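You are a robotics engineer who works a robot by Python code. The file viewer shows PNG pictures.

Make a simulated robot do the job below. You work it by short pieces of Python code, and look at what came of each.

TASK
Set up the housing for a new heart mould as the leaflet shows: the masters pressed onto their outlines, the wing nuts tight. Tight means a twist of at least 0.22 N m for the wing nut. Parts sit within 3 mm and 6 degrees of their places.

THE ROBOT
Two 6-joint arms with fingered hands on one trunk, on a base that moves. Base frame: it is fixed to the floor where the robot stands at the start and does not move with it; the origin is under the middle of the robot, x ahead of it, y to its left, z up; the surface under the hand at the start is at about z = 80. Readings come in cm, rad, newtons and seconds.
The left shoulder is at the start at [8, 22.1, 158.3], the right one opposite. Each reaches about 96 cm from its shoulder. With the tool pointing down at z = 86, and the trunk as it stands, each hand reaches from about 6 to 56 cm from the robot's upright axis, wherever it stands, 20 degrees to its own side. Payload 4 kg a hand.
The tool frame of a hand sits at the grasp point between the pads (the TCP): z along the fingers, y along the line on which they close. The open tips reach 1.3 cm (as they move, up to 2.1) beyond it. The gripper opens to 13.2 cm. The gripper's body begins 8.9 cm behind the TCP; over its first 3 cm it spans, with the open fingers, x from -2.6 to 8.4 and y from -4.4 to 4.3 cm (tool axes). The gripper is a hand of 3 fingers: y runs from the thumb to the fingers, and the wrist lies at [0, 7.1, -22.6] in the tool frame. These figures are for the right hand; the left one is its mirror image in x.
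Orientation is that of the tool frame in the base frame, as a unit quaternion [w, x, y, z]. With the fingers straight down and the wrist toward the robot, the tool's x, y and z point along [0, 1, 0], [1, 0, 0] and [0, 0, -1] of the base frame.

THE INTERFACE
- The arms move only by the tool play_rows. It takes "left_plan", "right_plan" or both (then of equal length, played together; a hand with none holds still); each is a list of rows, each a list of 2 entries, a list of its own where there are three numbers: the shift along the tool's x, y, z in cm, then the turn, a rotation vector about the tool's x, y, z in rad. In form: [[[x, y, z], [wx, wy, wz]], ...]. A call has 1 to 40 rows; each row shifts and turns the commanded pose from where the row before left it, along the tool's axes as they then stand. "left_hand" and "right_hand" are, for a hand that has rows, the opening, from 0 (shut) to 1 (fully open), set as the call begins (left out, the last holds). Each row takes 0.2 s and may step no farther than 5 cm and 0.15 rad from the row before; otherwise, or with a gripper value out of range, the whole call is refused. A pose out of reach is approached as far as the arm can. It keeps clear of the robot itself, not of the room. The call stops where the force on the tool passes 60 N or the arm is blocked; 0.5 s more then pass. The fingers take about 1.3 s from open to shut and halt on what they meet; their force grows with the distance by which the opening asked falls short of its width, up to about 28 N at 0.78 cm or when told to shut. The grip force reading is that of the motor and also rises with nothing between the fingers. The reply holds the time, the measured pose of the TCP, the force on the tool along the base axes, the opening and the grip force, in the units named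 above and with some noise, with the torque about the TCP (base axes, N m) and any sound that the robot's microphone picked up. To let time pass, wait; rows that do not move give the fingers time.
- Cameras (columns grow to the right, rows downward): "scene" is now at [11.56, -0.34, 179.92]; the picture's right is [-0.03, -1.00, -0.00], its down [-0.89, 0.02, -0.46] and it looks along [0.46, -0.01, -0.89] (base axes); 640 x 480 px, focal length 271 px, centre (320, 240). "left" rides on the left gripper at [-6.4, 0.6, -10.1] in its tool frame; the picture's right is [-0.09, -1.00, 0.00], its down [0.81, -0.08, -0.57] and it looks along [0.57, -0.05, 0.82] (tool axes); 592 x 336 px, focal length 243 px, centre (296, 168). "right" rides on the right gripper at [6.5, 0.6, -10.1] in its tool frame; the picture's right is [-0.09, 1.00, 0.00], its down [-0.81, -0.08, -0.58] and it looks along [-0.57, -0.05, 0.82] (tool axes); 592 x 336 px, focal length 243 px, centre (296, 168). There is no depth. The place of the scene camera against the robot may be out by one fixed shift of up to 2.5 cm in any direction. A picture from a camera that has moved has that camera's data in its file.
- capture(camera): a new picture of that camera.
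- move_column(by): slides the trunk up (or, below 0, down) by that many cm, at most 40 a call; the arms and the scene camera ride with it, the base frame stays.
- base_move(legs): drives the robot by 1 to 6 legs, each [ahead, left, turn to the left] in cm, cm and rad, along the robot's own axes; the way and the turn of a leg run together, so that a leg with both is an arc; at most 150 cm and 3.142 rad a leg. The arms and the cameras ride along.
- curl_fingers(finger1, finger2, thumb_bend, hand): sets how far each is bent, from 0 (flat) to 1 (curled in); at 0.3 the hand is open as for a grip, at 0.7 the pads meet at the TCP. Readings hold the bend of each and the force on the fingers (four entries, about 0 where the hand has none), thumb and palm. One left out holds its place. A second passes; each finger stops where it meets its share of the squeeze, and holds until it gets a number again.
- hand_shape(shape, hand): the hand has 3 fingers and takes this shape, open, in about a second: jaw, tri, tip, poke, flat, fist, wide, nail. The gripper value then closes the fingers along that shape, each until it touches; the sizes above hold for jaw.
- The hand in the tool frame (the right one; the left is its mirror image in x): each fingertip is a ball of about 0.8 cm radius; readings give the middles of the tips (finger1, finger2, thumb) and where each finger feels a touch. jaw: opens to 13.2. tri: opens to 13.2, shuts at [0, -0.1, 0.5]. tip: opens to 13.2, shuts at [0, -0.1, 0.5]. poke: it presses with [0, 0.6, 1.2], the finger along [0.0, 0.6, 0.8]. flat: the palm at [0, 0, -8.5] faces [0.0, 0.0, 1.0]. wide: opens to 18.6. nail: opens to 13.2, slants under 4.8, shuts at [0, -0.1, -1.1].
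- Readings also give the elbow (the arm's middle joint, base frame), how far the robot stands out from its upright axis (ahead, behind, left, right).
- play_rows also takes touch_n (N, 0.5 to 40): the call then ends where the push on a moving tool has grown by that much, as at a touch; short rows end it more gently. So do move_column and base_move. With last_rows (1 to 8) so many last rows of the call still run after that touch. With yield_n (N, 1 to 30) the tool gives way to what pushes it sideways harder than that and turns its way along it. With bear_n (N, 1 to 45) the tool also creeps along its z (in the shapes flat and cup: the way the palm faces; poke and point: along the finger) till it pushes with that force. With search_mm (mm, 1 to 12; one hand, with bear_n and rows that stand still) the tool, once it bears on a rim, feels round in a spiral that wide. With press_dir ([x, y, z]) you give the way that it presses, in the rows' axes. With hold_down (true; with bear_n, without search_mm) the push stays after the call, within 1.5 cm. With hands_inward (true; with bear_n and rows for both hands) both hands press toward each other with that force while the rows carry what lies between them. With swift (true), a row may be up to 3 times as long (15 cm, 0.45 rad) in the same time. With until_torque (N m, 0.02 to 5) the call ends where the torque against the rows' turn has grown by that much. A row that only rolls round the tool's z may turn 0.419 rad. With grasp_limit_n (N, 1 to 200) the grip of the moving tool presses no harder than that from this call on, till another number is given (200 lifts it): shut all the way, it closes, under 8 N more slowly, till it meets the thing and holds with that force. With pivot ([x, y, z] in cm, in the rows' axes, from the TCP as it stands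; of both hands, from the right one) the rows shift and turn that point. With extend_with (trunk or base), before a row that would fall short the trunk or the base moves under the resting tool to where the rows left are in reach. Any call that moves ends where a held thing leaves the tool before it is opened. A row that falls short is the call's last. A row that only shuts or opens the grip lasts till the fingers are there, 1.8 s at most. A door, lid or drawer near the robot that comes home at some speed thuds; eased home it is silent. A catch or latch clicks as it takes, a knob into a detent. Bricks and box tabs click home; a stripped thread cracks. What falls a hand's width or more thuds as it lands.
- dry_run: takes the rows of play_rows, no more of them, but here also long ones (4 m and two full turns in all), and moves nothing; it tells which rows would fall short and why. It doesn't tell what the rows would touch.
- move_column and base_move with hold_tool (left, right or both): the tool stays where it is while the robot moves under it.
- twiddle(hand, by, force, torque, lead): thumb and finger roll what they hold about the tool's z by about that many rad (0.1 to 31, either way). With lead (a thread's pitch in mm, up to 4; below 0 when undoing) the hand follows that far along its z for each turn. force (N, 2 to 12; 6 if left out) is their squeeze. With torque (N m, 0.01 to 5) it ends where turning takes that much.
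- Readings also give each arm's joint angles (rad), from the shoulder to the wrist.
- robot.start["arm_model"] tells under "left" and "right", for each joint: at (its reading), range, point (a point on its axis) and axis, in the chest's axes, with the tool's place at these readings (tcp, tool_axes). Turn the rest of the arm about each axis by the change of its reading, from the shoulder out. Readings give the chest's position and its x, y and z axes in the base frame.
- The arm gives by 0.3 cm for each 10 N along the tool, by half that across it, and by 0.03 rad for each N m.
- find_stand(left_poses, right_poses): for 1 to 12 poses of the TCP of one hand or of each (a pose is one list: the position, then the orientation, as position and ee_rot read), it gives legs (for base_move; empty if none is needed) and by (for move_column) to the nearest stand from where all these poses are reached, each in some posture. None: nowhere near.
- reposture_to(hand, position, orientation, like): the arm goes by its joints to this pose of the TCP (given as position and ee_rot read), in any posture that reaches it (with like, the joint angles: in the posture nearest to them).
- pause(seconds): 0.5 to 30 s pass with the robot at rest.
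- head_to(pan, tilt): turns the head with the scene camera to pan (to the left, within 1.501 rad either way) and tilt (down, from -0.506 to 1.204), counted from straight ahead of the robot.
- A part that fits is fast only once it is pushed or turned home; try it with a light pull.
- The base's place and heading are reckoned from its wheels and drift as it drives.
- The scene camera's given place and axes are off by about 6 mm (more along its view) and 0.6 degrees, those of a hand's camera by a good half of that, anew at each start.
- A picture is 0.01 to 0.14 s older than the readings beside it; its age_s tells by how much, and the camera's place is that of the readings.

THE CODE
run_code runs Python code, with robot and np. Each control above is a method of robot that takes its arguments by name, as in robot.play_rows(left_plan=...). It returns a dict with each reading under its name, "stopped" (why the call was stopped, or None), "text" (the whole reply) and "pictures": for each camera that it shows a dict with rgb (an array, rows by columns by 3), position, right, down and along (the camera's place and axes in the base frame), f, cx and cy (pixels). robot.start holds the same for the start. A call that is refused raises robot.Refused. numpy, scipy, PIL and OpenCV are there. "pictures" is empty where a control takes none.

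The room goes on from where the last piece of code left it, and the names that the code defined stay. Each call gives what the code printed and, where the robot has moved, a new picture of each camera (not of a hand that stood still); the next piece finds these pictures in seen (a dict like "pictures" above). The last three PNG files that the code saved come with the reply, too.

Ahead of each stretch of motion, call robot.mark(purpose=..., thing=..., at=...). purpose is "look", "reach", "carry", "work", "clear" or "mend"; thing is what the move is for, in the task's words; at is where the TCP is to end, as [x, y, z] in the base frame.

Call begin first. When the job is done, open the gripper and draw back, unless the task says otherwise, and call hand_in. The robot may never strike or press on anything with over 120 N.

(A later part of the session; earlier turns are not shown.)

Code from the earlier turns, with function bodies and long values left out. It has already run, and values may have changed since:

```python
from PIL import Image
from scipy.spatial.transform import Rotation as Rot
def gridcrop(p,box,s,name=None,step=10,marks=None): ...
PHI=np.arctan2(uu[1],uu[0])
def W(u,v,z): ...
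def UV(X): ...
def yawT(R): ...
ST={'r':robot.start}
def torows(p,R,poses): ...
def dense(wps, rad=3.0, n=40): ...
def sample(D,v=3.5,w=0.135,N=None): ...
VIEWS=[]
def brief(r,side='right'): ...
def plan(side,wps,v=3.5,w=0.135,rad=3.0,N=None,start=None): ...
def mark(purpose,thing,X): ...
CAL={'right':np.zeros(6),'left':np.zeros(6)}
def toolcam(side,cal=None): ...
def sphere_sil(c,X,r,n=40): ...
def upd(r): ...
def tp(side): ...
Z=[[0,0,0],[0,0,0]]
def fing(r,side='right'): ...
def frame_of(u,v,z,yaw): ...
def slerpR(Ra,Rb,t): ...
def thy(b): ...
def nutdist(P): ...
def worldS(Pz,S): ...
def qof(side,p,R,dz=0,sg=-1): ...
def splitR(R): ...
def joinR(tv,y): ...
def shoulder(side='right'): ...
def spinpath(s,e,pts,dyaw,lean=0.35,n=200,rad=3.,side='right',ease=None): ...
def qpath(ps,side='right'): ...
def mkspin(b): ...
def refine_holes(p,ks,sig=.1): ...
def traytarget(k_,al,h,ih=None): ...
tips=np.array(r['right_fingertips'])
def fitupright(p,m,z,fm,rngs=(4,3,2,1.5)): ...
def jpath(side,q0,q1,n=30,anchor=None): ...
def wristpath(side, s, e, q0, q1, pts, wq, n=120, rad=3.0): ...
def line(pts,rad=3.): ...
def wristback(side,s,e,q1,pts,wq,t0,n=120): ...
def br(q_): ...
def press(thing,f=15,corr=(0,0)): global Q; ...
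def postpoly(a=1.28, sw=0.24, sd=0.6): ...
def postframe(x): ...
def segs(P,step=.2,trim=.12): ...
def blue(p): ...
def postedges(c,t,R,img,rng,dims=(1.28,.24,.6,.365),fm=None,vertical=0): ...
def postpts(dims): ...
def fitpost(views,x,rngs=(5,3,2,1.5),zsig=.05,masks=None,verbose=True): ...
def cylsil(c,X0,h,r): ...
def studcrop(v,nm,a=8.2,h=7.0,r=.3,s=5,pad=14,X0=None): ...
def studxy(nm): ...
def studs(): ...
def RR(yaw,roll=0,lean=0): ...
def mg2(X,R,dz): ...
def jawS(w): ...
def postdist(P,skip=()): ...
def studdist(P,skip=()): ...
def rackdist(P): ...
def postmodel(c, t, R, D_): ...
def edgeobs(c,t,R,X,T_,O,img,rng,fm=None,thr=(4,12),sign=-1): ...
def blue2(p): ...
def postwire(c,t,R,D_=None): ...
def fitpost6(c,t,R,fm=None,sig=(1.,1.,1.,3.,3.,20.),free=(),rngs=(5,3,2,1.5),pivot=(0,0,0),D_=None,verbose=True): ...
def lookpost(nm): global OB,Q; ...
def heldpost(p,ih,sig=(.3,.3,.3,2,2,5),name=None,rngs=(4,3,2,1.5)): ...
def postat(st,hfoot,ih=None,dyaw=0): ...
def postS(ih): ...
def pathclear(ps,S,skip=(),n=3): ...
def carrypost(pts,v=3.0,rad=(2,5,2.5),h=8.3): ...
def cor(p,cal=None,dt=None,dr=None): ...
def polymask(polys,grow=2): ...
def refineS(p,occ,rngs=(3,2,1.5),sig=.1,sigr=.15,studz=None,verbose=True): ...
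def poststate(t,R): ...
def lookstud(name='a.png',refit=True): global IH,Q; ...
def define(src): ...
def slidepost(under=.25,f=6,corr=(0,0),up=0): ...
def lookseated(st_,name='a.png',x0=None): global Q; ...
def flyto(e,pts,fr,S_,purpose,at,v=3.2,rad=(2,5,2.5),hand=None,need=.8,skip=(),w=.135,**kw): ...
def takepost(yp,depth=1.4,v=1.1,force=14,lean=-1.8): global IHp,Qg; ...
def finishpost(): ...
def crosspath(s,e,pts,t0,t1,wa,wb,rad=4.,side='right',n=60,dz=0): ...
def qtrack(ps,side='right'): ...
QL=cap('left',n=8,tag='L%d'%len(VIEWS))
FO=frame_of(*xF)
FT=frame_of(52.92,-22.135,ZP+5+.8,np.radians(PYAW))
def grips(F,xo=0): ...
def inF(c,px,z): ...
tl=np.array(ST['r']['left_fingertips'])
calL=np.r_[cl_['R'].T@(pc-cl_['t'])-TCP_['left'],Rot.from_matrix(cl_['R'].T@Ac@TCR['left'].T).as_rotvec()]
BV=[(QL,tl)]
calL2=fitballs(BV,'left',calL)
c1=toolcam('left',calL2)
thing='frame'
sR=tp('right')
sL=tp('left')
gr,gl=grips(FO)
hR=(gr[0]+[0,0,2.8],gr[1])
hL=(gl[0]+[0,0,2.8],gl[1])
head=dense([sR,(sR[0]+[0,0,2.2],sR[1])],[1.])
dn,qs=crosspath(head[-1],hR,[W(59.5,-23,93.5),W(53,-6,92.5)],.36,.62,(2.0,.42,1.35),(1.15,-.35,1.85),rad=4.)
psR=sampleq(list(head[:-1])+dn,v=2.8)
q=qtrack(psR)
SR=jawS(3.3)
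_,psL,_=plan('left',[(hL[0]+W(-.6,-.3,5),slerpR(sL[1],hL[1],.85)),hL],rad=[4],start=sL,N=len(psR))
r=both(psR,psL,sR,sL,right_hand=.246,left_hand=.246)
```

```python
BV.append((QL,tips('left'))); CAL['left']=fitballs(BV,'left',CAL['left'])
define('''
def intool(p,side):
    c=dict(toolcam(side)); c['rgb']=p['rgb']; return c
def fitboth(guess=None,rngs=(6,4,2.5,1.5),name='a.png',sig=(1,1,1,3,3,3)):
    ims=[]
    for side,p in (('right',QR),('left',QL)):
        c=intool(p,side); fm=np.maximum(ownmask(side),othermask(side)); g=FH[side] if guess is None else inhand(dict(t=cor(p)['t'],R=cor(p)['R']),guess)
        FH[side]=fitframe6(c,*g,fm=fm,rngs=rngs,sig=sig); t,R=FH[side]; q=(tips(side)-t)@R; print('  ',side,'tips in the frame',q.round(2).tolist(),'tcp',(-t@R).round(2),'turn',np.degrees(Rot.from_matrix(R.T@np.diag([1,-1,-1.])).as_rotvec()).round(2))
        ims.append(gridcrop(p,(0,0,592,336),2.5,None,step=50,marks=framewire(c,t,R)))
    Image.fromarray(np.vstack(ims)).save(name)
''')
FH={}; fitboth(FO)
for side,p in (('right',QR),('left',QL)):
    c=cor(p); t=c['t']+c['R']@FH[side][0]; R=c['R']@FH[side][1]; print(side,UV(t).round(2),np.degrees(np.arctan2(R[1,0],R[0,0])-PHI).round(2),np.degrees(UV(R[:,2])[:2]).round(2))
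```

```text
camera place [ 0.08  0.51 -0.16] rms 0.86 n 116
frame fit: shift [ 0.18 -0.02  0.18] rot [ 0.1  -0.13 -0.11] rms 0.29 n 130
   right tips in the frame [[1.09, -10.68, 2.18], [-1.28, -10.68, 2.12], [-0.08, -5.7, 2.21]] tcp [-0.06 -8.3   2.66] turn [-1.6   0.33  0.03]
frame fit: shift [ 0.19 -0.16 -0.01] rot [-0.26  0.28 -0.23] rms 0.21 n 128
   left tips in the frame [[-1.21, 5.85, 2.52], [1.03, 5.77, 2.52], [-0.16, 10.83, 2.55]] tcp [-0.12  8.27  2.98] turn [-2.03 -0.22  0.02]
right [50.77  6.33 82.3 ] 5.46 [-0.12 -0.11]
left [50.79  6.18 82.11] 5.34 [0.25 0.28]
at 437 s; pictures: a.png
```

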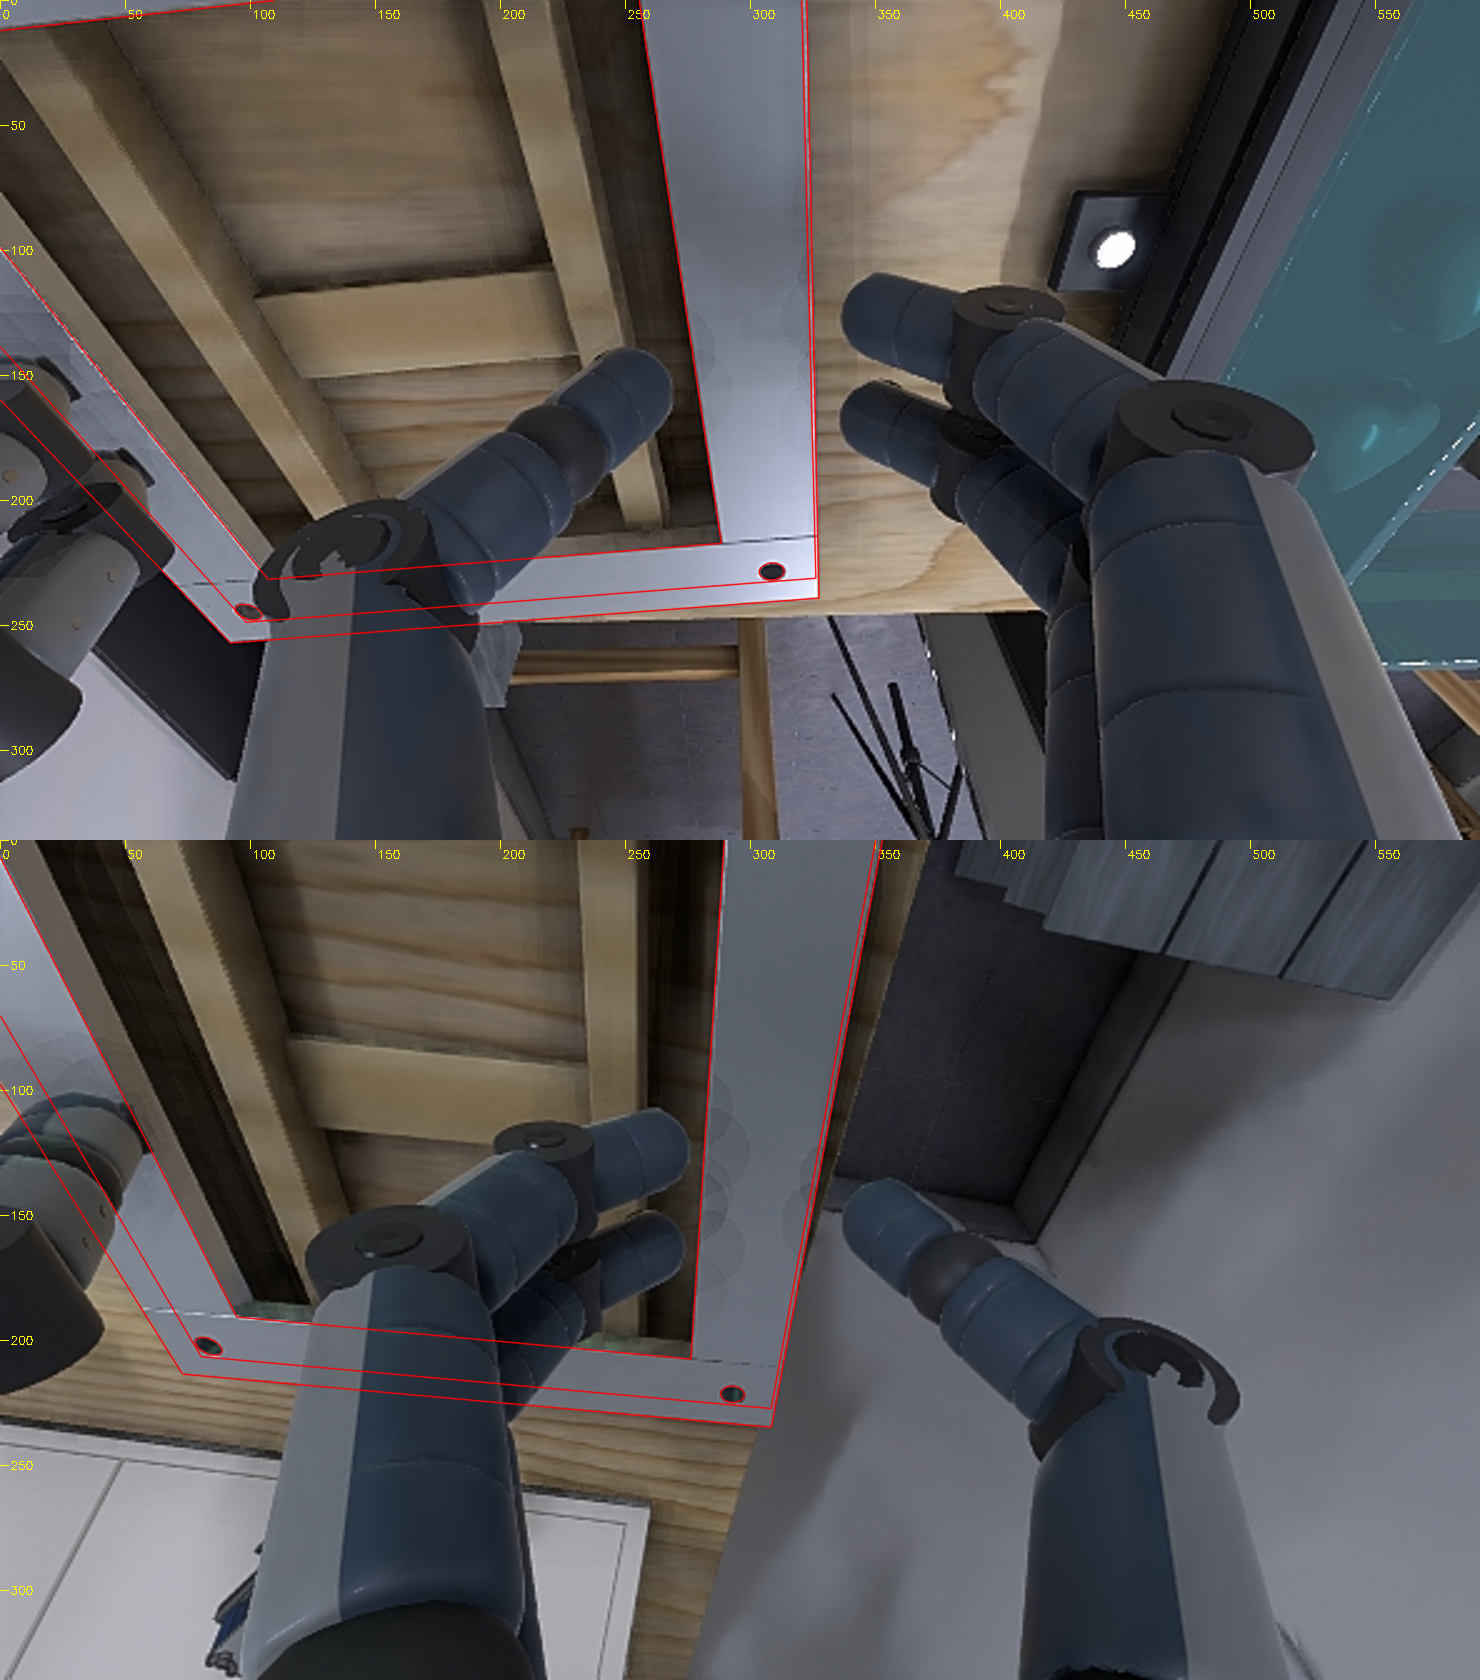

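```python
define('''
def inframe(side): t,R=FH[side]; return -t@R,R.T
''')
RG=np.diag([1,-1,-1.])@Rot.from_rotvec([np.radians(-1.8),0,0]).as_matrix()
P_={}
for side,yt in (('right',-5.82),('left',5.83)):
    s_=inframe(side); T_=tips(side)@RG.T; yi=T_[2,1] if side=='right' else T_[:2,1].mean(); p=np.array([0,yt-yi,-.33-T_[:,2].mean()]); print(side,s_[0].round(2),p.round(2))
    P_[side]=(s_,[(p+[0,0,h],RG) for h in np.r_[np.linspace(s_[0][2]-p[2]-.5,.8,3),.5,.25,0]])
r=both(P_['right'][1],P_['left'][1],P_['right'][0],P_['left'][0],touch_n=3)
for side in P_: s_,ps_=P_[side]; FH[side]=(-ps_[-1][0]@RG,RG.T)
capboth(); fitboth()
```

```text
right [-0.06 -8.3   2.66] [ 0.   -8.43  0.16]
left [-0.12  8.27  2.98] [0.   8.29 0.13]
t439.2 right uvz [51.61 -2.09 82.43] yaw 275.5 tilt [ 0.51 -1.98] F [ 0.5 -1.4  0.9] w 3.32 gf 0.0 stop: None
   > right_touch: [-, -, [0.01, -3.22, 0.85]]
   tips [[1.16, 2.36, 0.54], [-1.21, 2.36, 0.62], [0.03, -2.43, 0.43]] ff [0.0, 0.1, 0.1, 0.1, 0.9, 0.0] T [-0.03, 0.04, -0.01]
t439.2 left uvz [49.99 14.49 82.16] yaw 275.4 tilt [-0.03 -1.77] F [-0.1  1.1 -0.1] w 3.13 gf 0.1 stop: None
   > right_touch: [-, -, [0.01, -3.22, 0.85]]
   tips [[-1.09, 2.4, 0.54], [1.15, 2.48, 0.56], [-0.04, -2.57, 0.34]] ff [0.0, 0.1, 0.0, 0.0, 0.1, 0.0] T [-0.05, 0.02, -0.02]
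frame fit: shift [-0.02 -0.02  0.02] rot [ 0.24  0.34 -0.1 ] rms 0.30 n 122
   right tips in the frame [[1.2, -10.78, -0.28], [-1.17, -10.79, -0.37], [0.06, -5.99, -0.34]] tcp [ 0.03 -8.4   0.17] turn [-2.04 -0.34  0.1 ]
frame fit: shift [-0.03  0.02 -0.01] rot [-0.22 -0.24 -0.04] rms 0.23 n 117
   left tips in the frame [[-1.06, 5.85, -0.3], [1.18, 5.77, -0.33], [-0.01, 10.82, -0.24]] tcp [0.03 8.26 0.17] turn [-1.58  0.23  0.04]
at 439 s; pictures: scene, right, left, a.png
```

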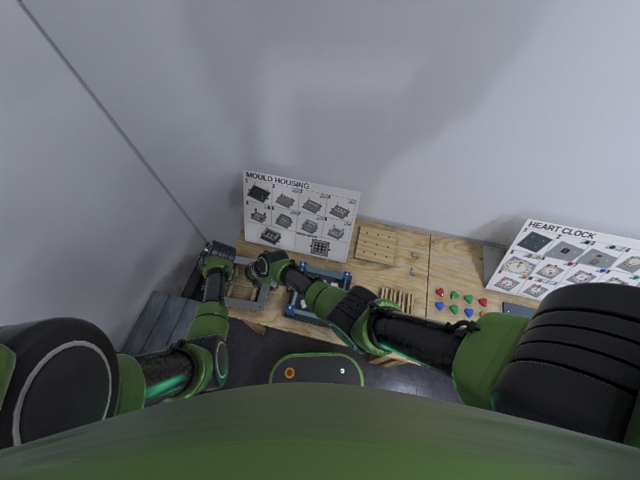

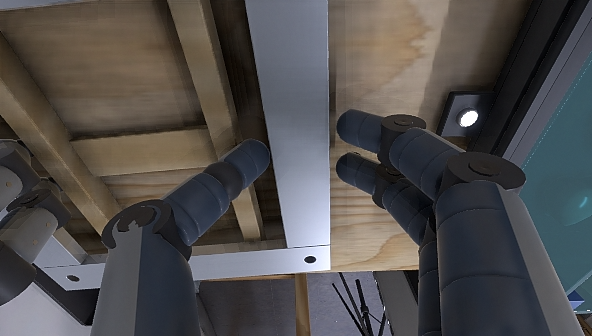

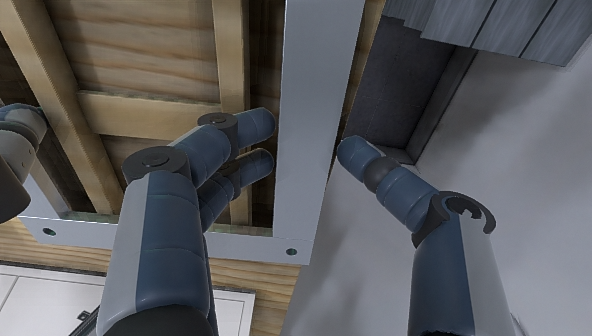

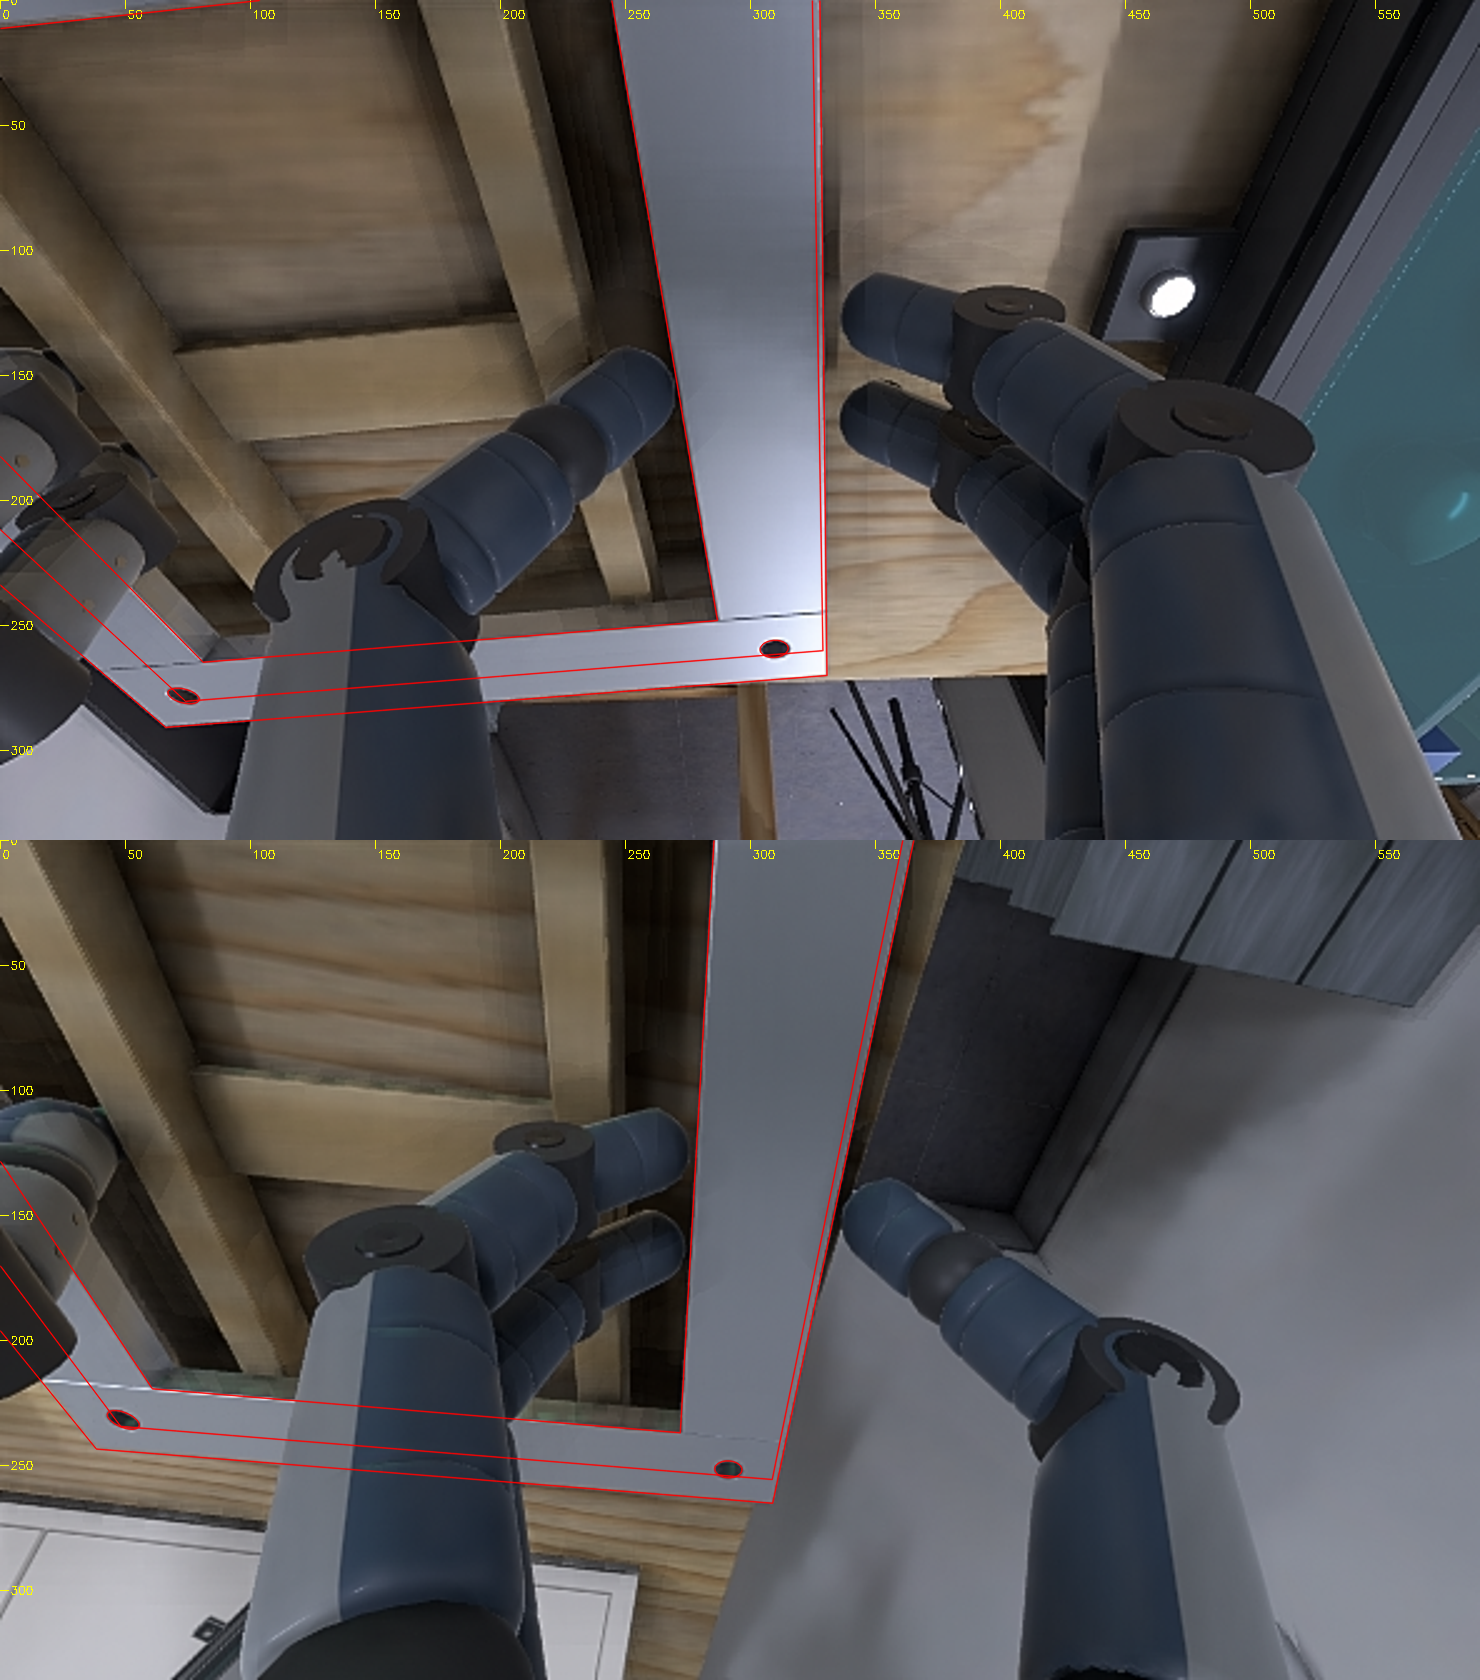

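```python
mark('reach',thing,tp('right')[0])
r=upd(robot.play_rows(right_plan=[[[0,-.13,0],[0,0,0]],Z],left_plan=[[[0,.06,0],[0,0,0]],Z],right_hand=0.,left_hand=0.,grasp_limit_n=18)); brief(r); fing(r); brief(r,'left'); fing(r,'left')
capboth(); fitboth(rngs=(4,2.5,1.5))
```

```text
t440.6 right uvz [51.53 -1.86 82.27] yaw 275.6 tilt [ 0.48 -2.11] F [ 0.7 -2.6  0.3] w 2.6 gf 18.0 stop: None
   > left_touch: [[-1.19, 1.53, 0.49], [1.31, 1.52, 0.53], [-0.02, -1.32, 0.44]]
   > right_touch: [[1.21, 1.4, 0.55], [-1.11, 1.38, 0.52], [0.02, -1.41, 0.35]]
   tips [[1.15, 2.02, 0.44], [-1.15, 1.98, 0.45], [-0.04, -2.01, 0.27]] ff [8.5, 8.6, 0.0, 0.0, 14.6, 0.1] T [-0.03, -0.03, -0.03]
t440.6 left uvz [49.99 14.48 82.11] yaw 275.5 tilt [ 0.01 -1.8 ] F [-0.4  2.3  0. ] w 2.44 gf 18.3 stop: None
   > left_touch: [[-1.19, 1.53, 0.49], [1.31, 1.52, 0.53], [-0.02, -1.32, 0.44]]
   > right_touch: [[1.21, 1.4, 0.55], [-1.11, 1.38, 0.52], [0.02, -1.41, 0.35]]
   tips [[-1.28, 1.97, 0.48], [1.21, 2.05, 0.44], [-0.03, -1.94, 0.27]] ff [8.0, 7.9, 0.0, 0.0, 18.3, 0.0] T [0.0, -0.03, -0.02]
frame fit: shift [-0.01 -0.16  0.15] rot [ 0.27 -0.01  0.01] rms 0.27 n 115
   right tips in the frame [[1.19, -10.28, -0.29], [-1.11, -10.25, -0.32], [-0.0, -6.25, -0.29]] tcp [ 0.04 -8.25  0.06] turn [-2.31 -0.33  0.08]
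frame fit: shift [-0.02  0.    0.05] rot [ 0.26 -0.07 -0.02] rms 0.23 n 106
   left tips in the frame [[-1.24, 6.28, -0.33], [1.25, 6.2, -0.3], [0.01, 10.19, -0.25]] tcp [0.04 8.26 0.08] turn [-1.84  0.3   0.06]
at 441 s; pictures: scene, right, left, a.png
```

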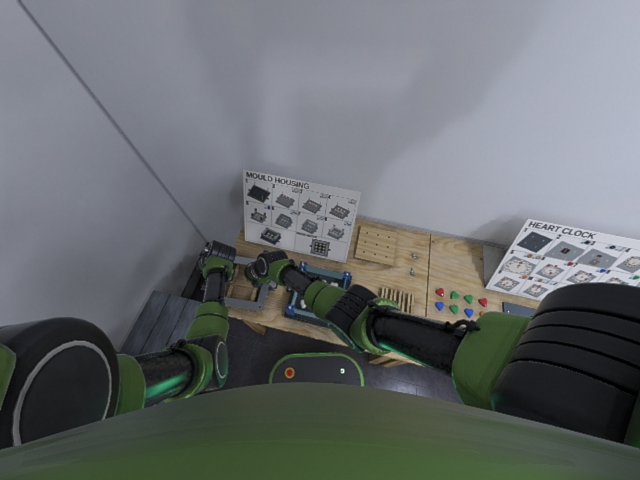

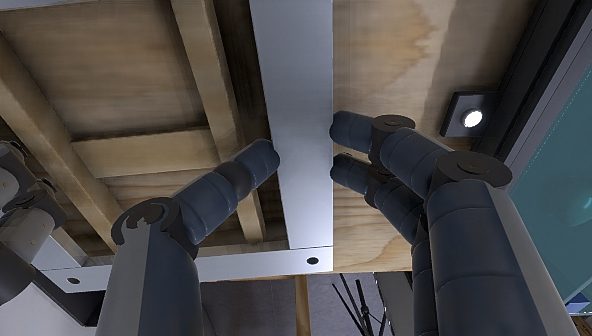

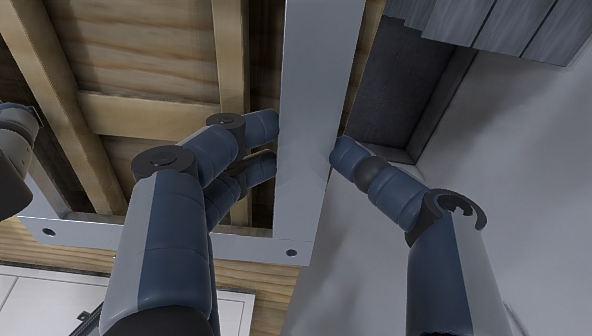

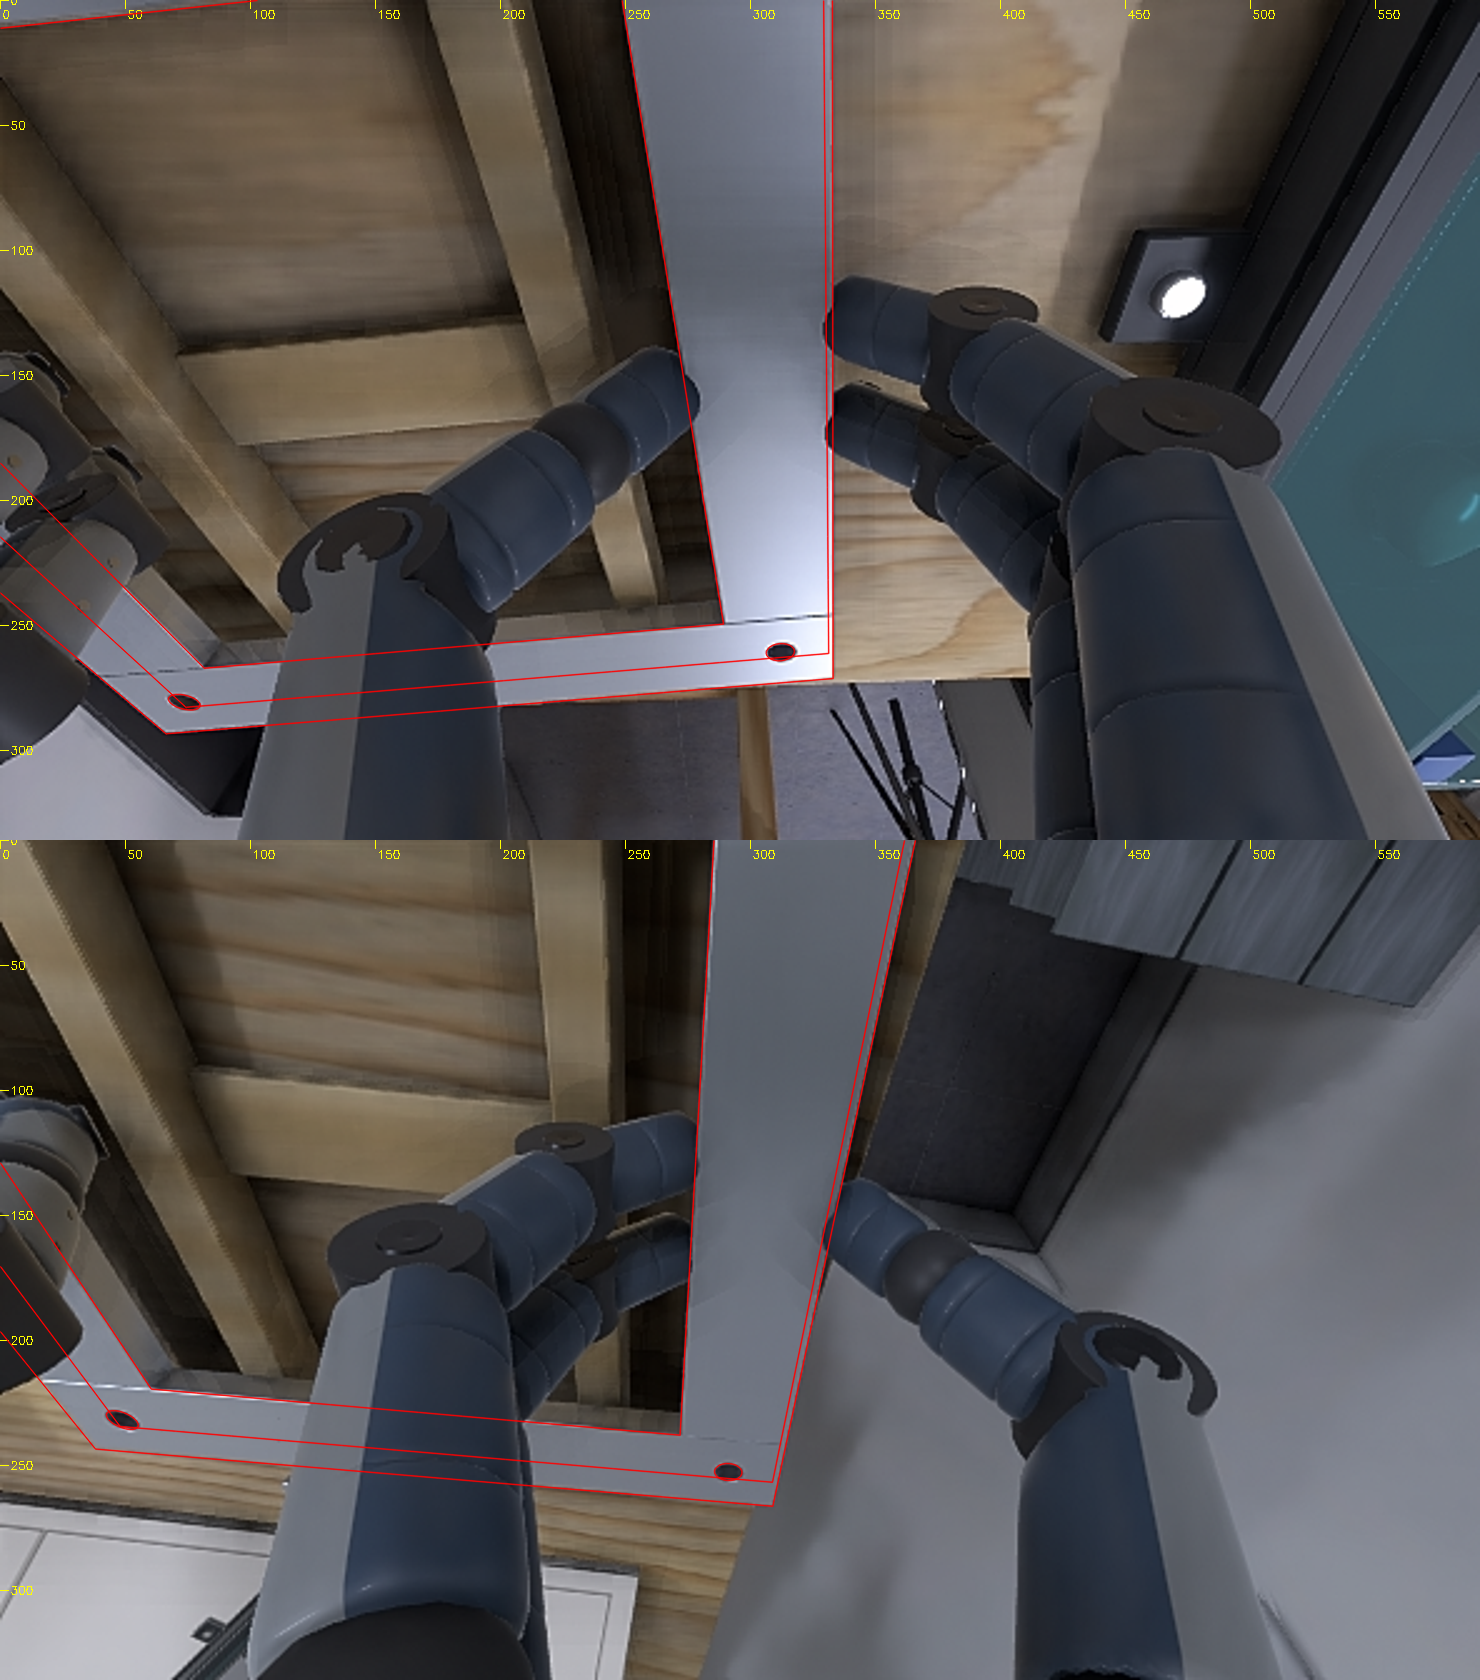

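```python
define('''
def handsfor(F,side): p,R=inframe(side); return F[0]+F[1]@p,F[1]@R
def moveframe(F0,Fs,extra=0,**kw):
    Fs=list(Fs)+[Fs[-1]]*extra
    return both([handsfor(F,'right') for F in Fs],[handsfor(F,'left') for F in Fs],handsfor(F0,'right'),handsfor(F0,'left'),**kw)
''')
mark('carry',thing,handsfor(FT,'right')[0])
F0=frame_of(50.62,6.33,82.15,np.radians(5.45)); F1=(F0[0]+[0,0,2.2],F0[1])
r=moveframe(F0,[(F0[0]+[0,0,h],F0[1]) for h in (.3,.8,1.5,2.2)])
capboth(); fitboth(rngs=(5,3,2,1.5))
F2=(FT[0]+[0,0,90.3-FT[0][2]],FT[1])
Fs=sample(dense([F1,(F1[0]+W(.2,-2,6.8),slerpR(F1[1],F2[1],.15)),(F2[0]+W(0,3,.7),F2[1]),F2],[4,1.5]),2.0,.05,None)
print(len(Fs),[UV(F[0]).round(1).tolist() for F in Fs])
print(robot.dry_run(right_plan=torows(*handsfor(F1,'right'),[handsfor(F,'right') for F in Fs]),left_plan=torows(*handsfor(F1,'left'),[handsfor(F,'left') for F in Fs]))['text'][:400])
```

```text
t441.9 right uvz [51.51 -1.87 84.57] yaw 275.6 tilt [ 0.47 -1.98] F [ 1.  -1.7 -1.7] w 2.6 gf 17.4 stop: None
   > left_touch: [[-1.26, 1.44, 0.5], [1.24, 1.34, 0.44], [0.01, -1.43, 0.41]]
   > right_touch: [[1.25, 1.46, 0.48], [-1.06, 1.47, 0.52], [0.02, -1.36, 0.29]]
   tips [[1.15, 2.02, 0.44], [-1.15, 1.98, 0.45], [-0.04, -2.01, 0.27]] ff [8.1, 8.3, 0.1, 0.0, 14.7, 0.0] T [-0.02, 0.0, -0.02]
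t441.9 left uvz [50.01 14.41 84.37] yaw 275.5 tilt [ 0.01 -1.76] F [ 0.7  1.4 -1.3] w 2.46 gf 18.1 stop: None
   > left_touch: [[-1.26, 1.44, 0.5], [1.24, 1.34, 0.44], [0.01, -1.43, 0.41]]
   > right_touch: [[1.25, 1.46, 0.48], [-1.06, 1.47, 0.52], [0.02, -1.36, 0.29]]
   tips [[-1.28, 1.97, 0.48], [1.21, 2.05, 0.44], [-0.03, -1.94, 0.27]] ff [8.4, 8.1, 0.1, 0.1, 17.9, 0.0] T [0.01, -0.03, 0.0]
frame fit: shift [ 0.   -0.01  0.  ] rot [ 0.16 -0.04 -0.04] rms 0.29 n 114
   right tips in the frame [[1.2, -10.28, -0.27], [-1.1, -10.24, -0.29], [-0.0, -6.25, -0.28]] tcp [ 0.04 -8.24  0.08] turn [-2.47 -0.29  0.13]
frame fit: shift [-0.01  0.01 -0.02] rot [ 0.21  0.04 -0.02] rms 0.26 n 106
   left tips in the frame [[-1.23, 6.26, -0.33], [1.26, 6.19, -0.3], [0.02, 10.18, -0.27]] tcp [0.05 8.25 0.07] turn [-2.05  0.26  0.07]
18 [[50.6, 6.1, 85.3], [50.7, 5.5, 87.2], [50.8, 4.8, 89.0], [50.9, 3.4, 90.4], [51.1, 1.5, 91.0], [51.2, -0.5, 91.1], [51.4, -2.4, 91.1], [51.6, -4.4, 91.1], [51.8, -6.4, 91.1], [52.0, -8.4, 91.1], [52.1, -10.3, 91.1], [52.3, -12.3, 91.0], [52.5, -14.3, 91.0], [52.7, -16.3, 91.0], [52.8, -18.2, 91.0], [52.9, -20.2, 90.7], [52.9, -21.6, 90.4], [52.9, -22.1, 90.3]]
every row is in reach
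left fingertips at the last pose, as now bent (base frame): [[54.1, -2.6, 89.7], [56.4, -1.9, 89.7], [54.2, 1.5, 89.8]]
right fingertips at the last pose, as now bent (base frame): [[60.9, -17.7, 89.8], [58.6, -18.3, 89.8], [58.6, -14.1, 89.8]]
at 442 s; pictures: scene, right, left, a.png
```

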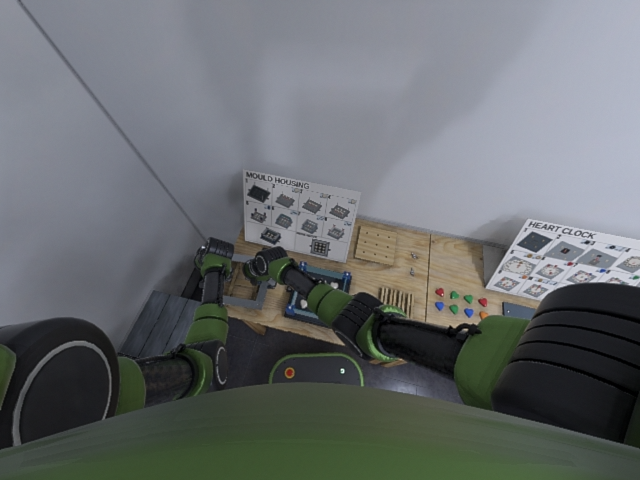

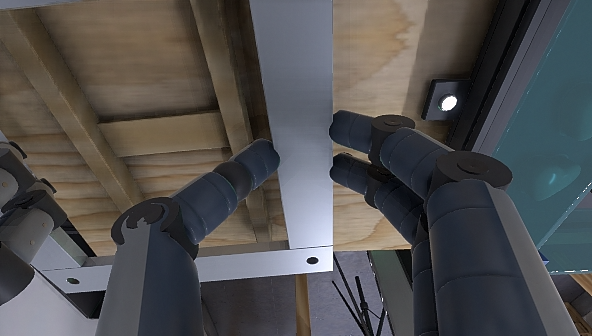

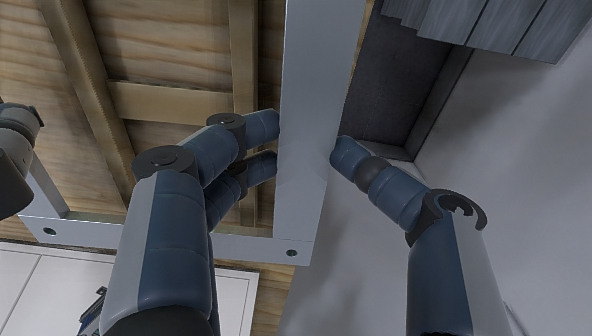

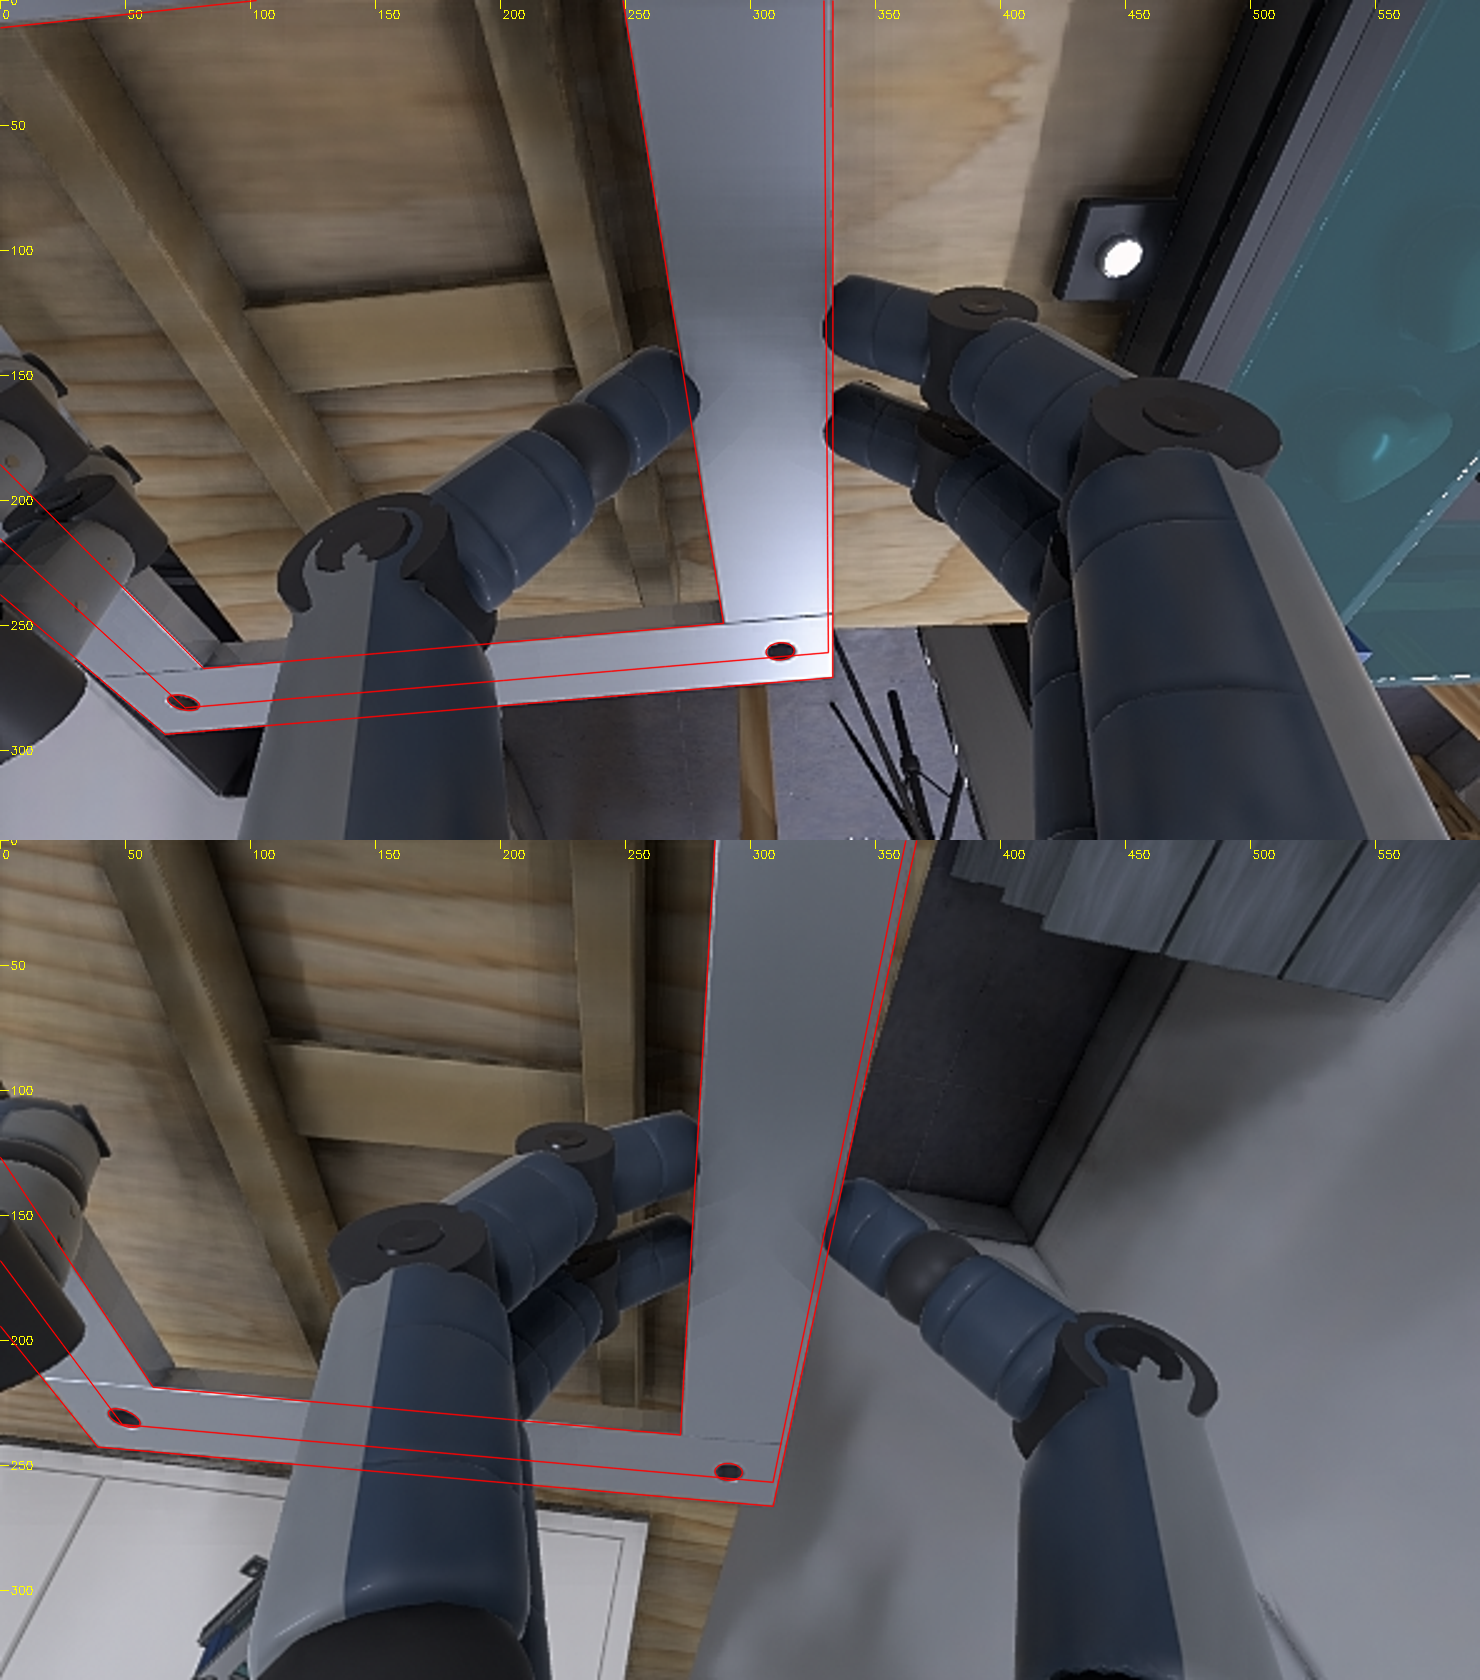

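```python
r=moveframe(F1,Fs)
capboth(); fitboth(rngs=(5,3,2,1.5))
```

```text
t446.0 right uvz [ 53.38 -30.53  90.37] yaw 271.5 tilt [ 0.13 -2.06] F [-0.7 -2.8 -2.2] w 2.6 gf 18.4 stop: None
   > left_touch: [[-1.24, 1.42, 0.54], [1.13, 1.4, 0.5], [-0.05, -1.45, 0.31]]
   > right_touch: [[1.07, 1.45, 0.55], [-1.21, 1.48, 0.49], [0.02, -1.34, 0.31]]
   tips [[1.27, 1.88, 0.53], [-1.2, 1.92, 0.43], [-0.04, -2.01, 0.27]] ff [8.9, 9.5, 0.1, 0.1, 15.6, 0.0] T [0.07, 0.0, 0.04]
t446.0 left uvz [ 52.82 -14.18  90.21] yaw 271.1 tilt [-0.06 -1.83] F [-1.   3.  -2.1] w 2.48 gf 18.4 stop: None
   > left_touch: [[-1.24, 1.42, 0.54], [1.13, 1.4, 0.5], [-0.05, -1.45, 0.31]]
   > right_touch: [[1.07, 1.45, 0.55], [-1.21, 1.48, 0.49], [0.02, -1.34, 0.31]]
   tips [[-1.28, 1.97, 0.48], [1.21, 2.05, 0.44], [0.02, -1.98, 0.33]] ff [8.3, 7.6, 0.0, 0.0, 18.5, 0.0] T [0.02, 0.01, 0.06]
frame fit: shift [-0.07  0.03  0.  ] rot [ 0.26 -0.27  0.65] rms 0.26 n 115
   right tips in the frame [[1.27, -10.18, -0.33], [-1.2, -10.2, -0.23], [-0.01, -6.27, -0.25]] tcp [ 0.01 -8.27  0.11] turn [-2.73 -0.   -0.52]
frame fit: shift [ 0.14  0.03 -0.05] rot [ 0.25 -0.12  0.8 ] rms 0.25 n 107
   left tips in the frame [[-1.28, 6.25, -0.31], [1.21, 6.14, -0.28], [0.07, 10.19, -0.32]] tcp [0.03 8.22 0.09] turn [-2.3   0.4  -0.72]
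at 446 s; pictures: scene, right, left, a.png
```

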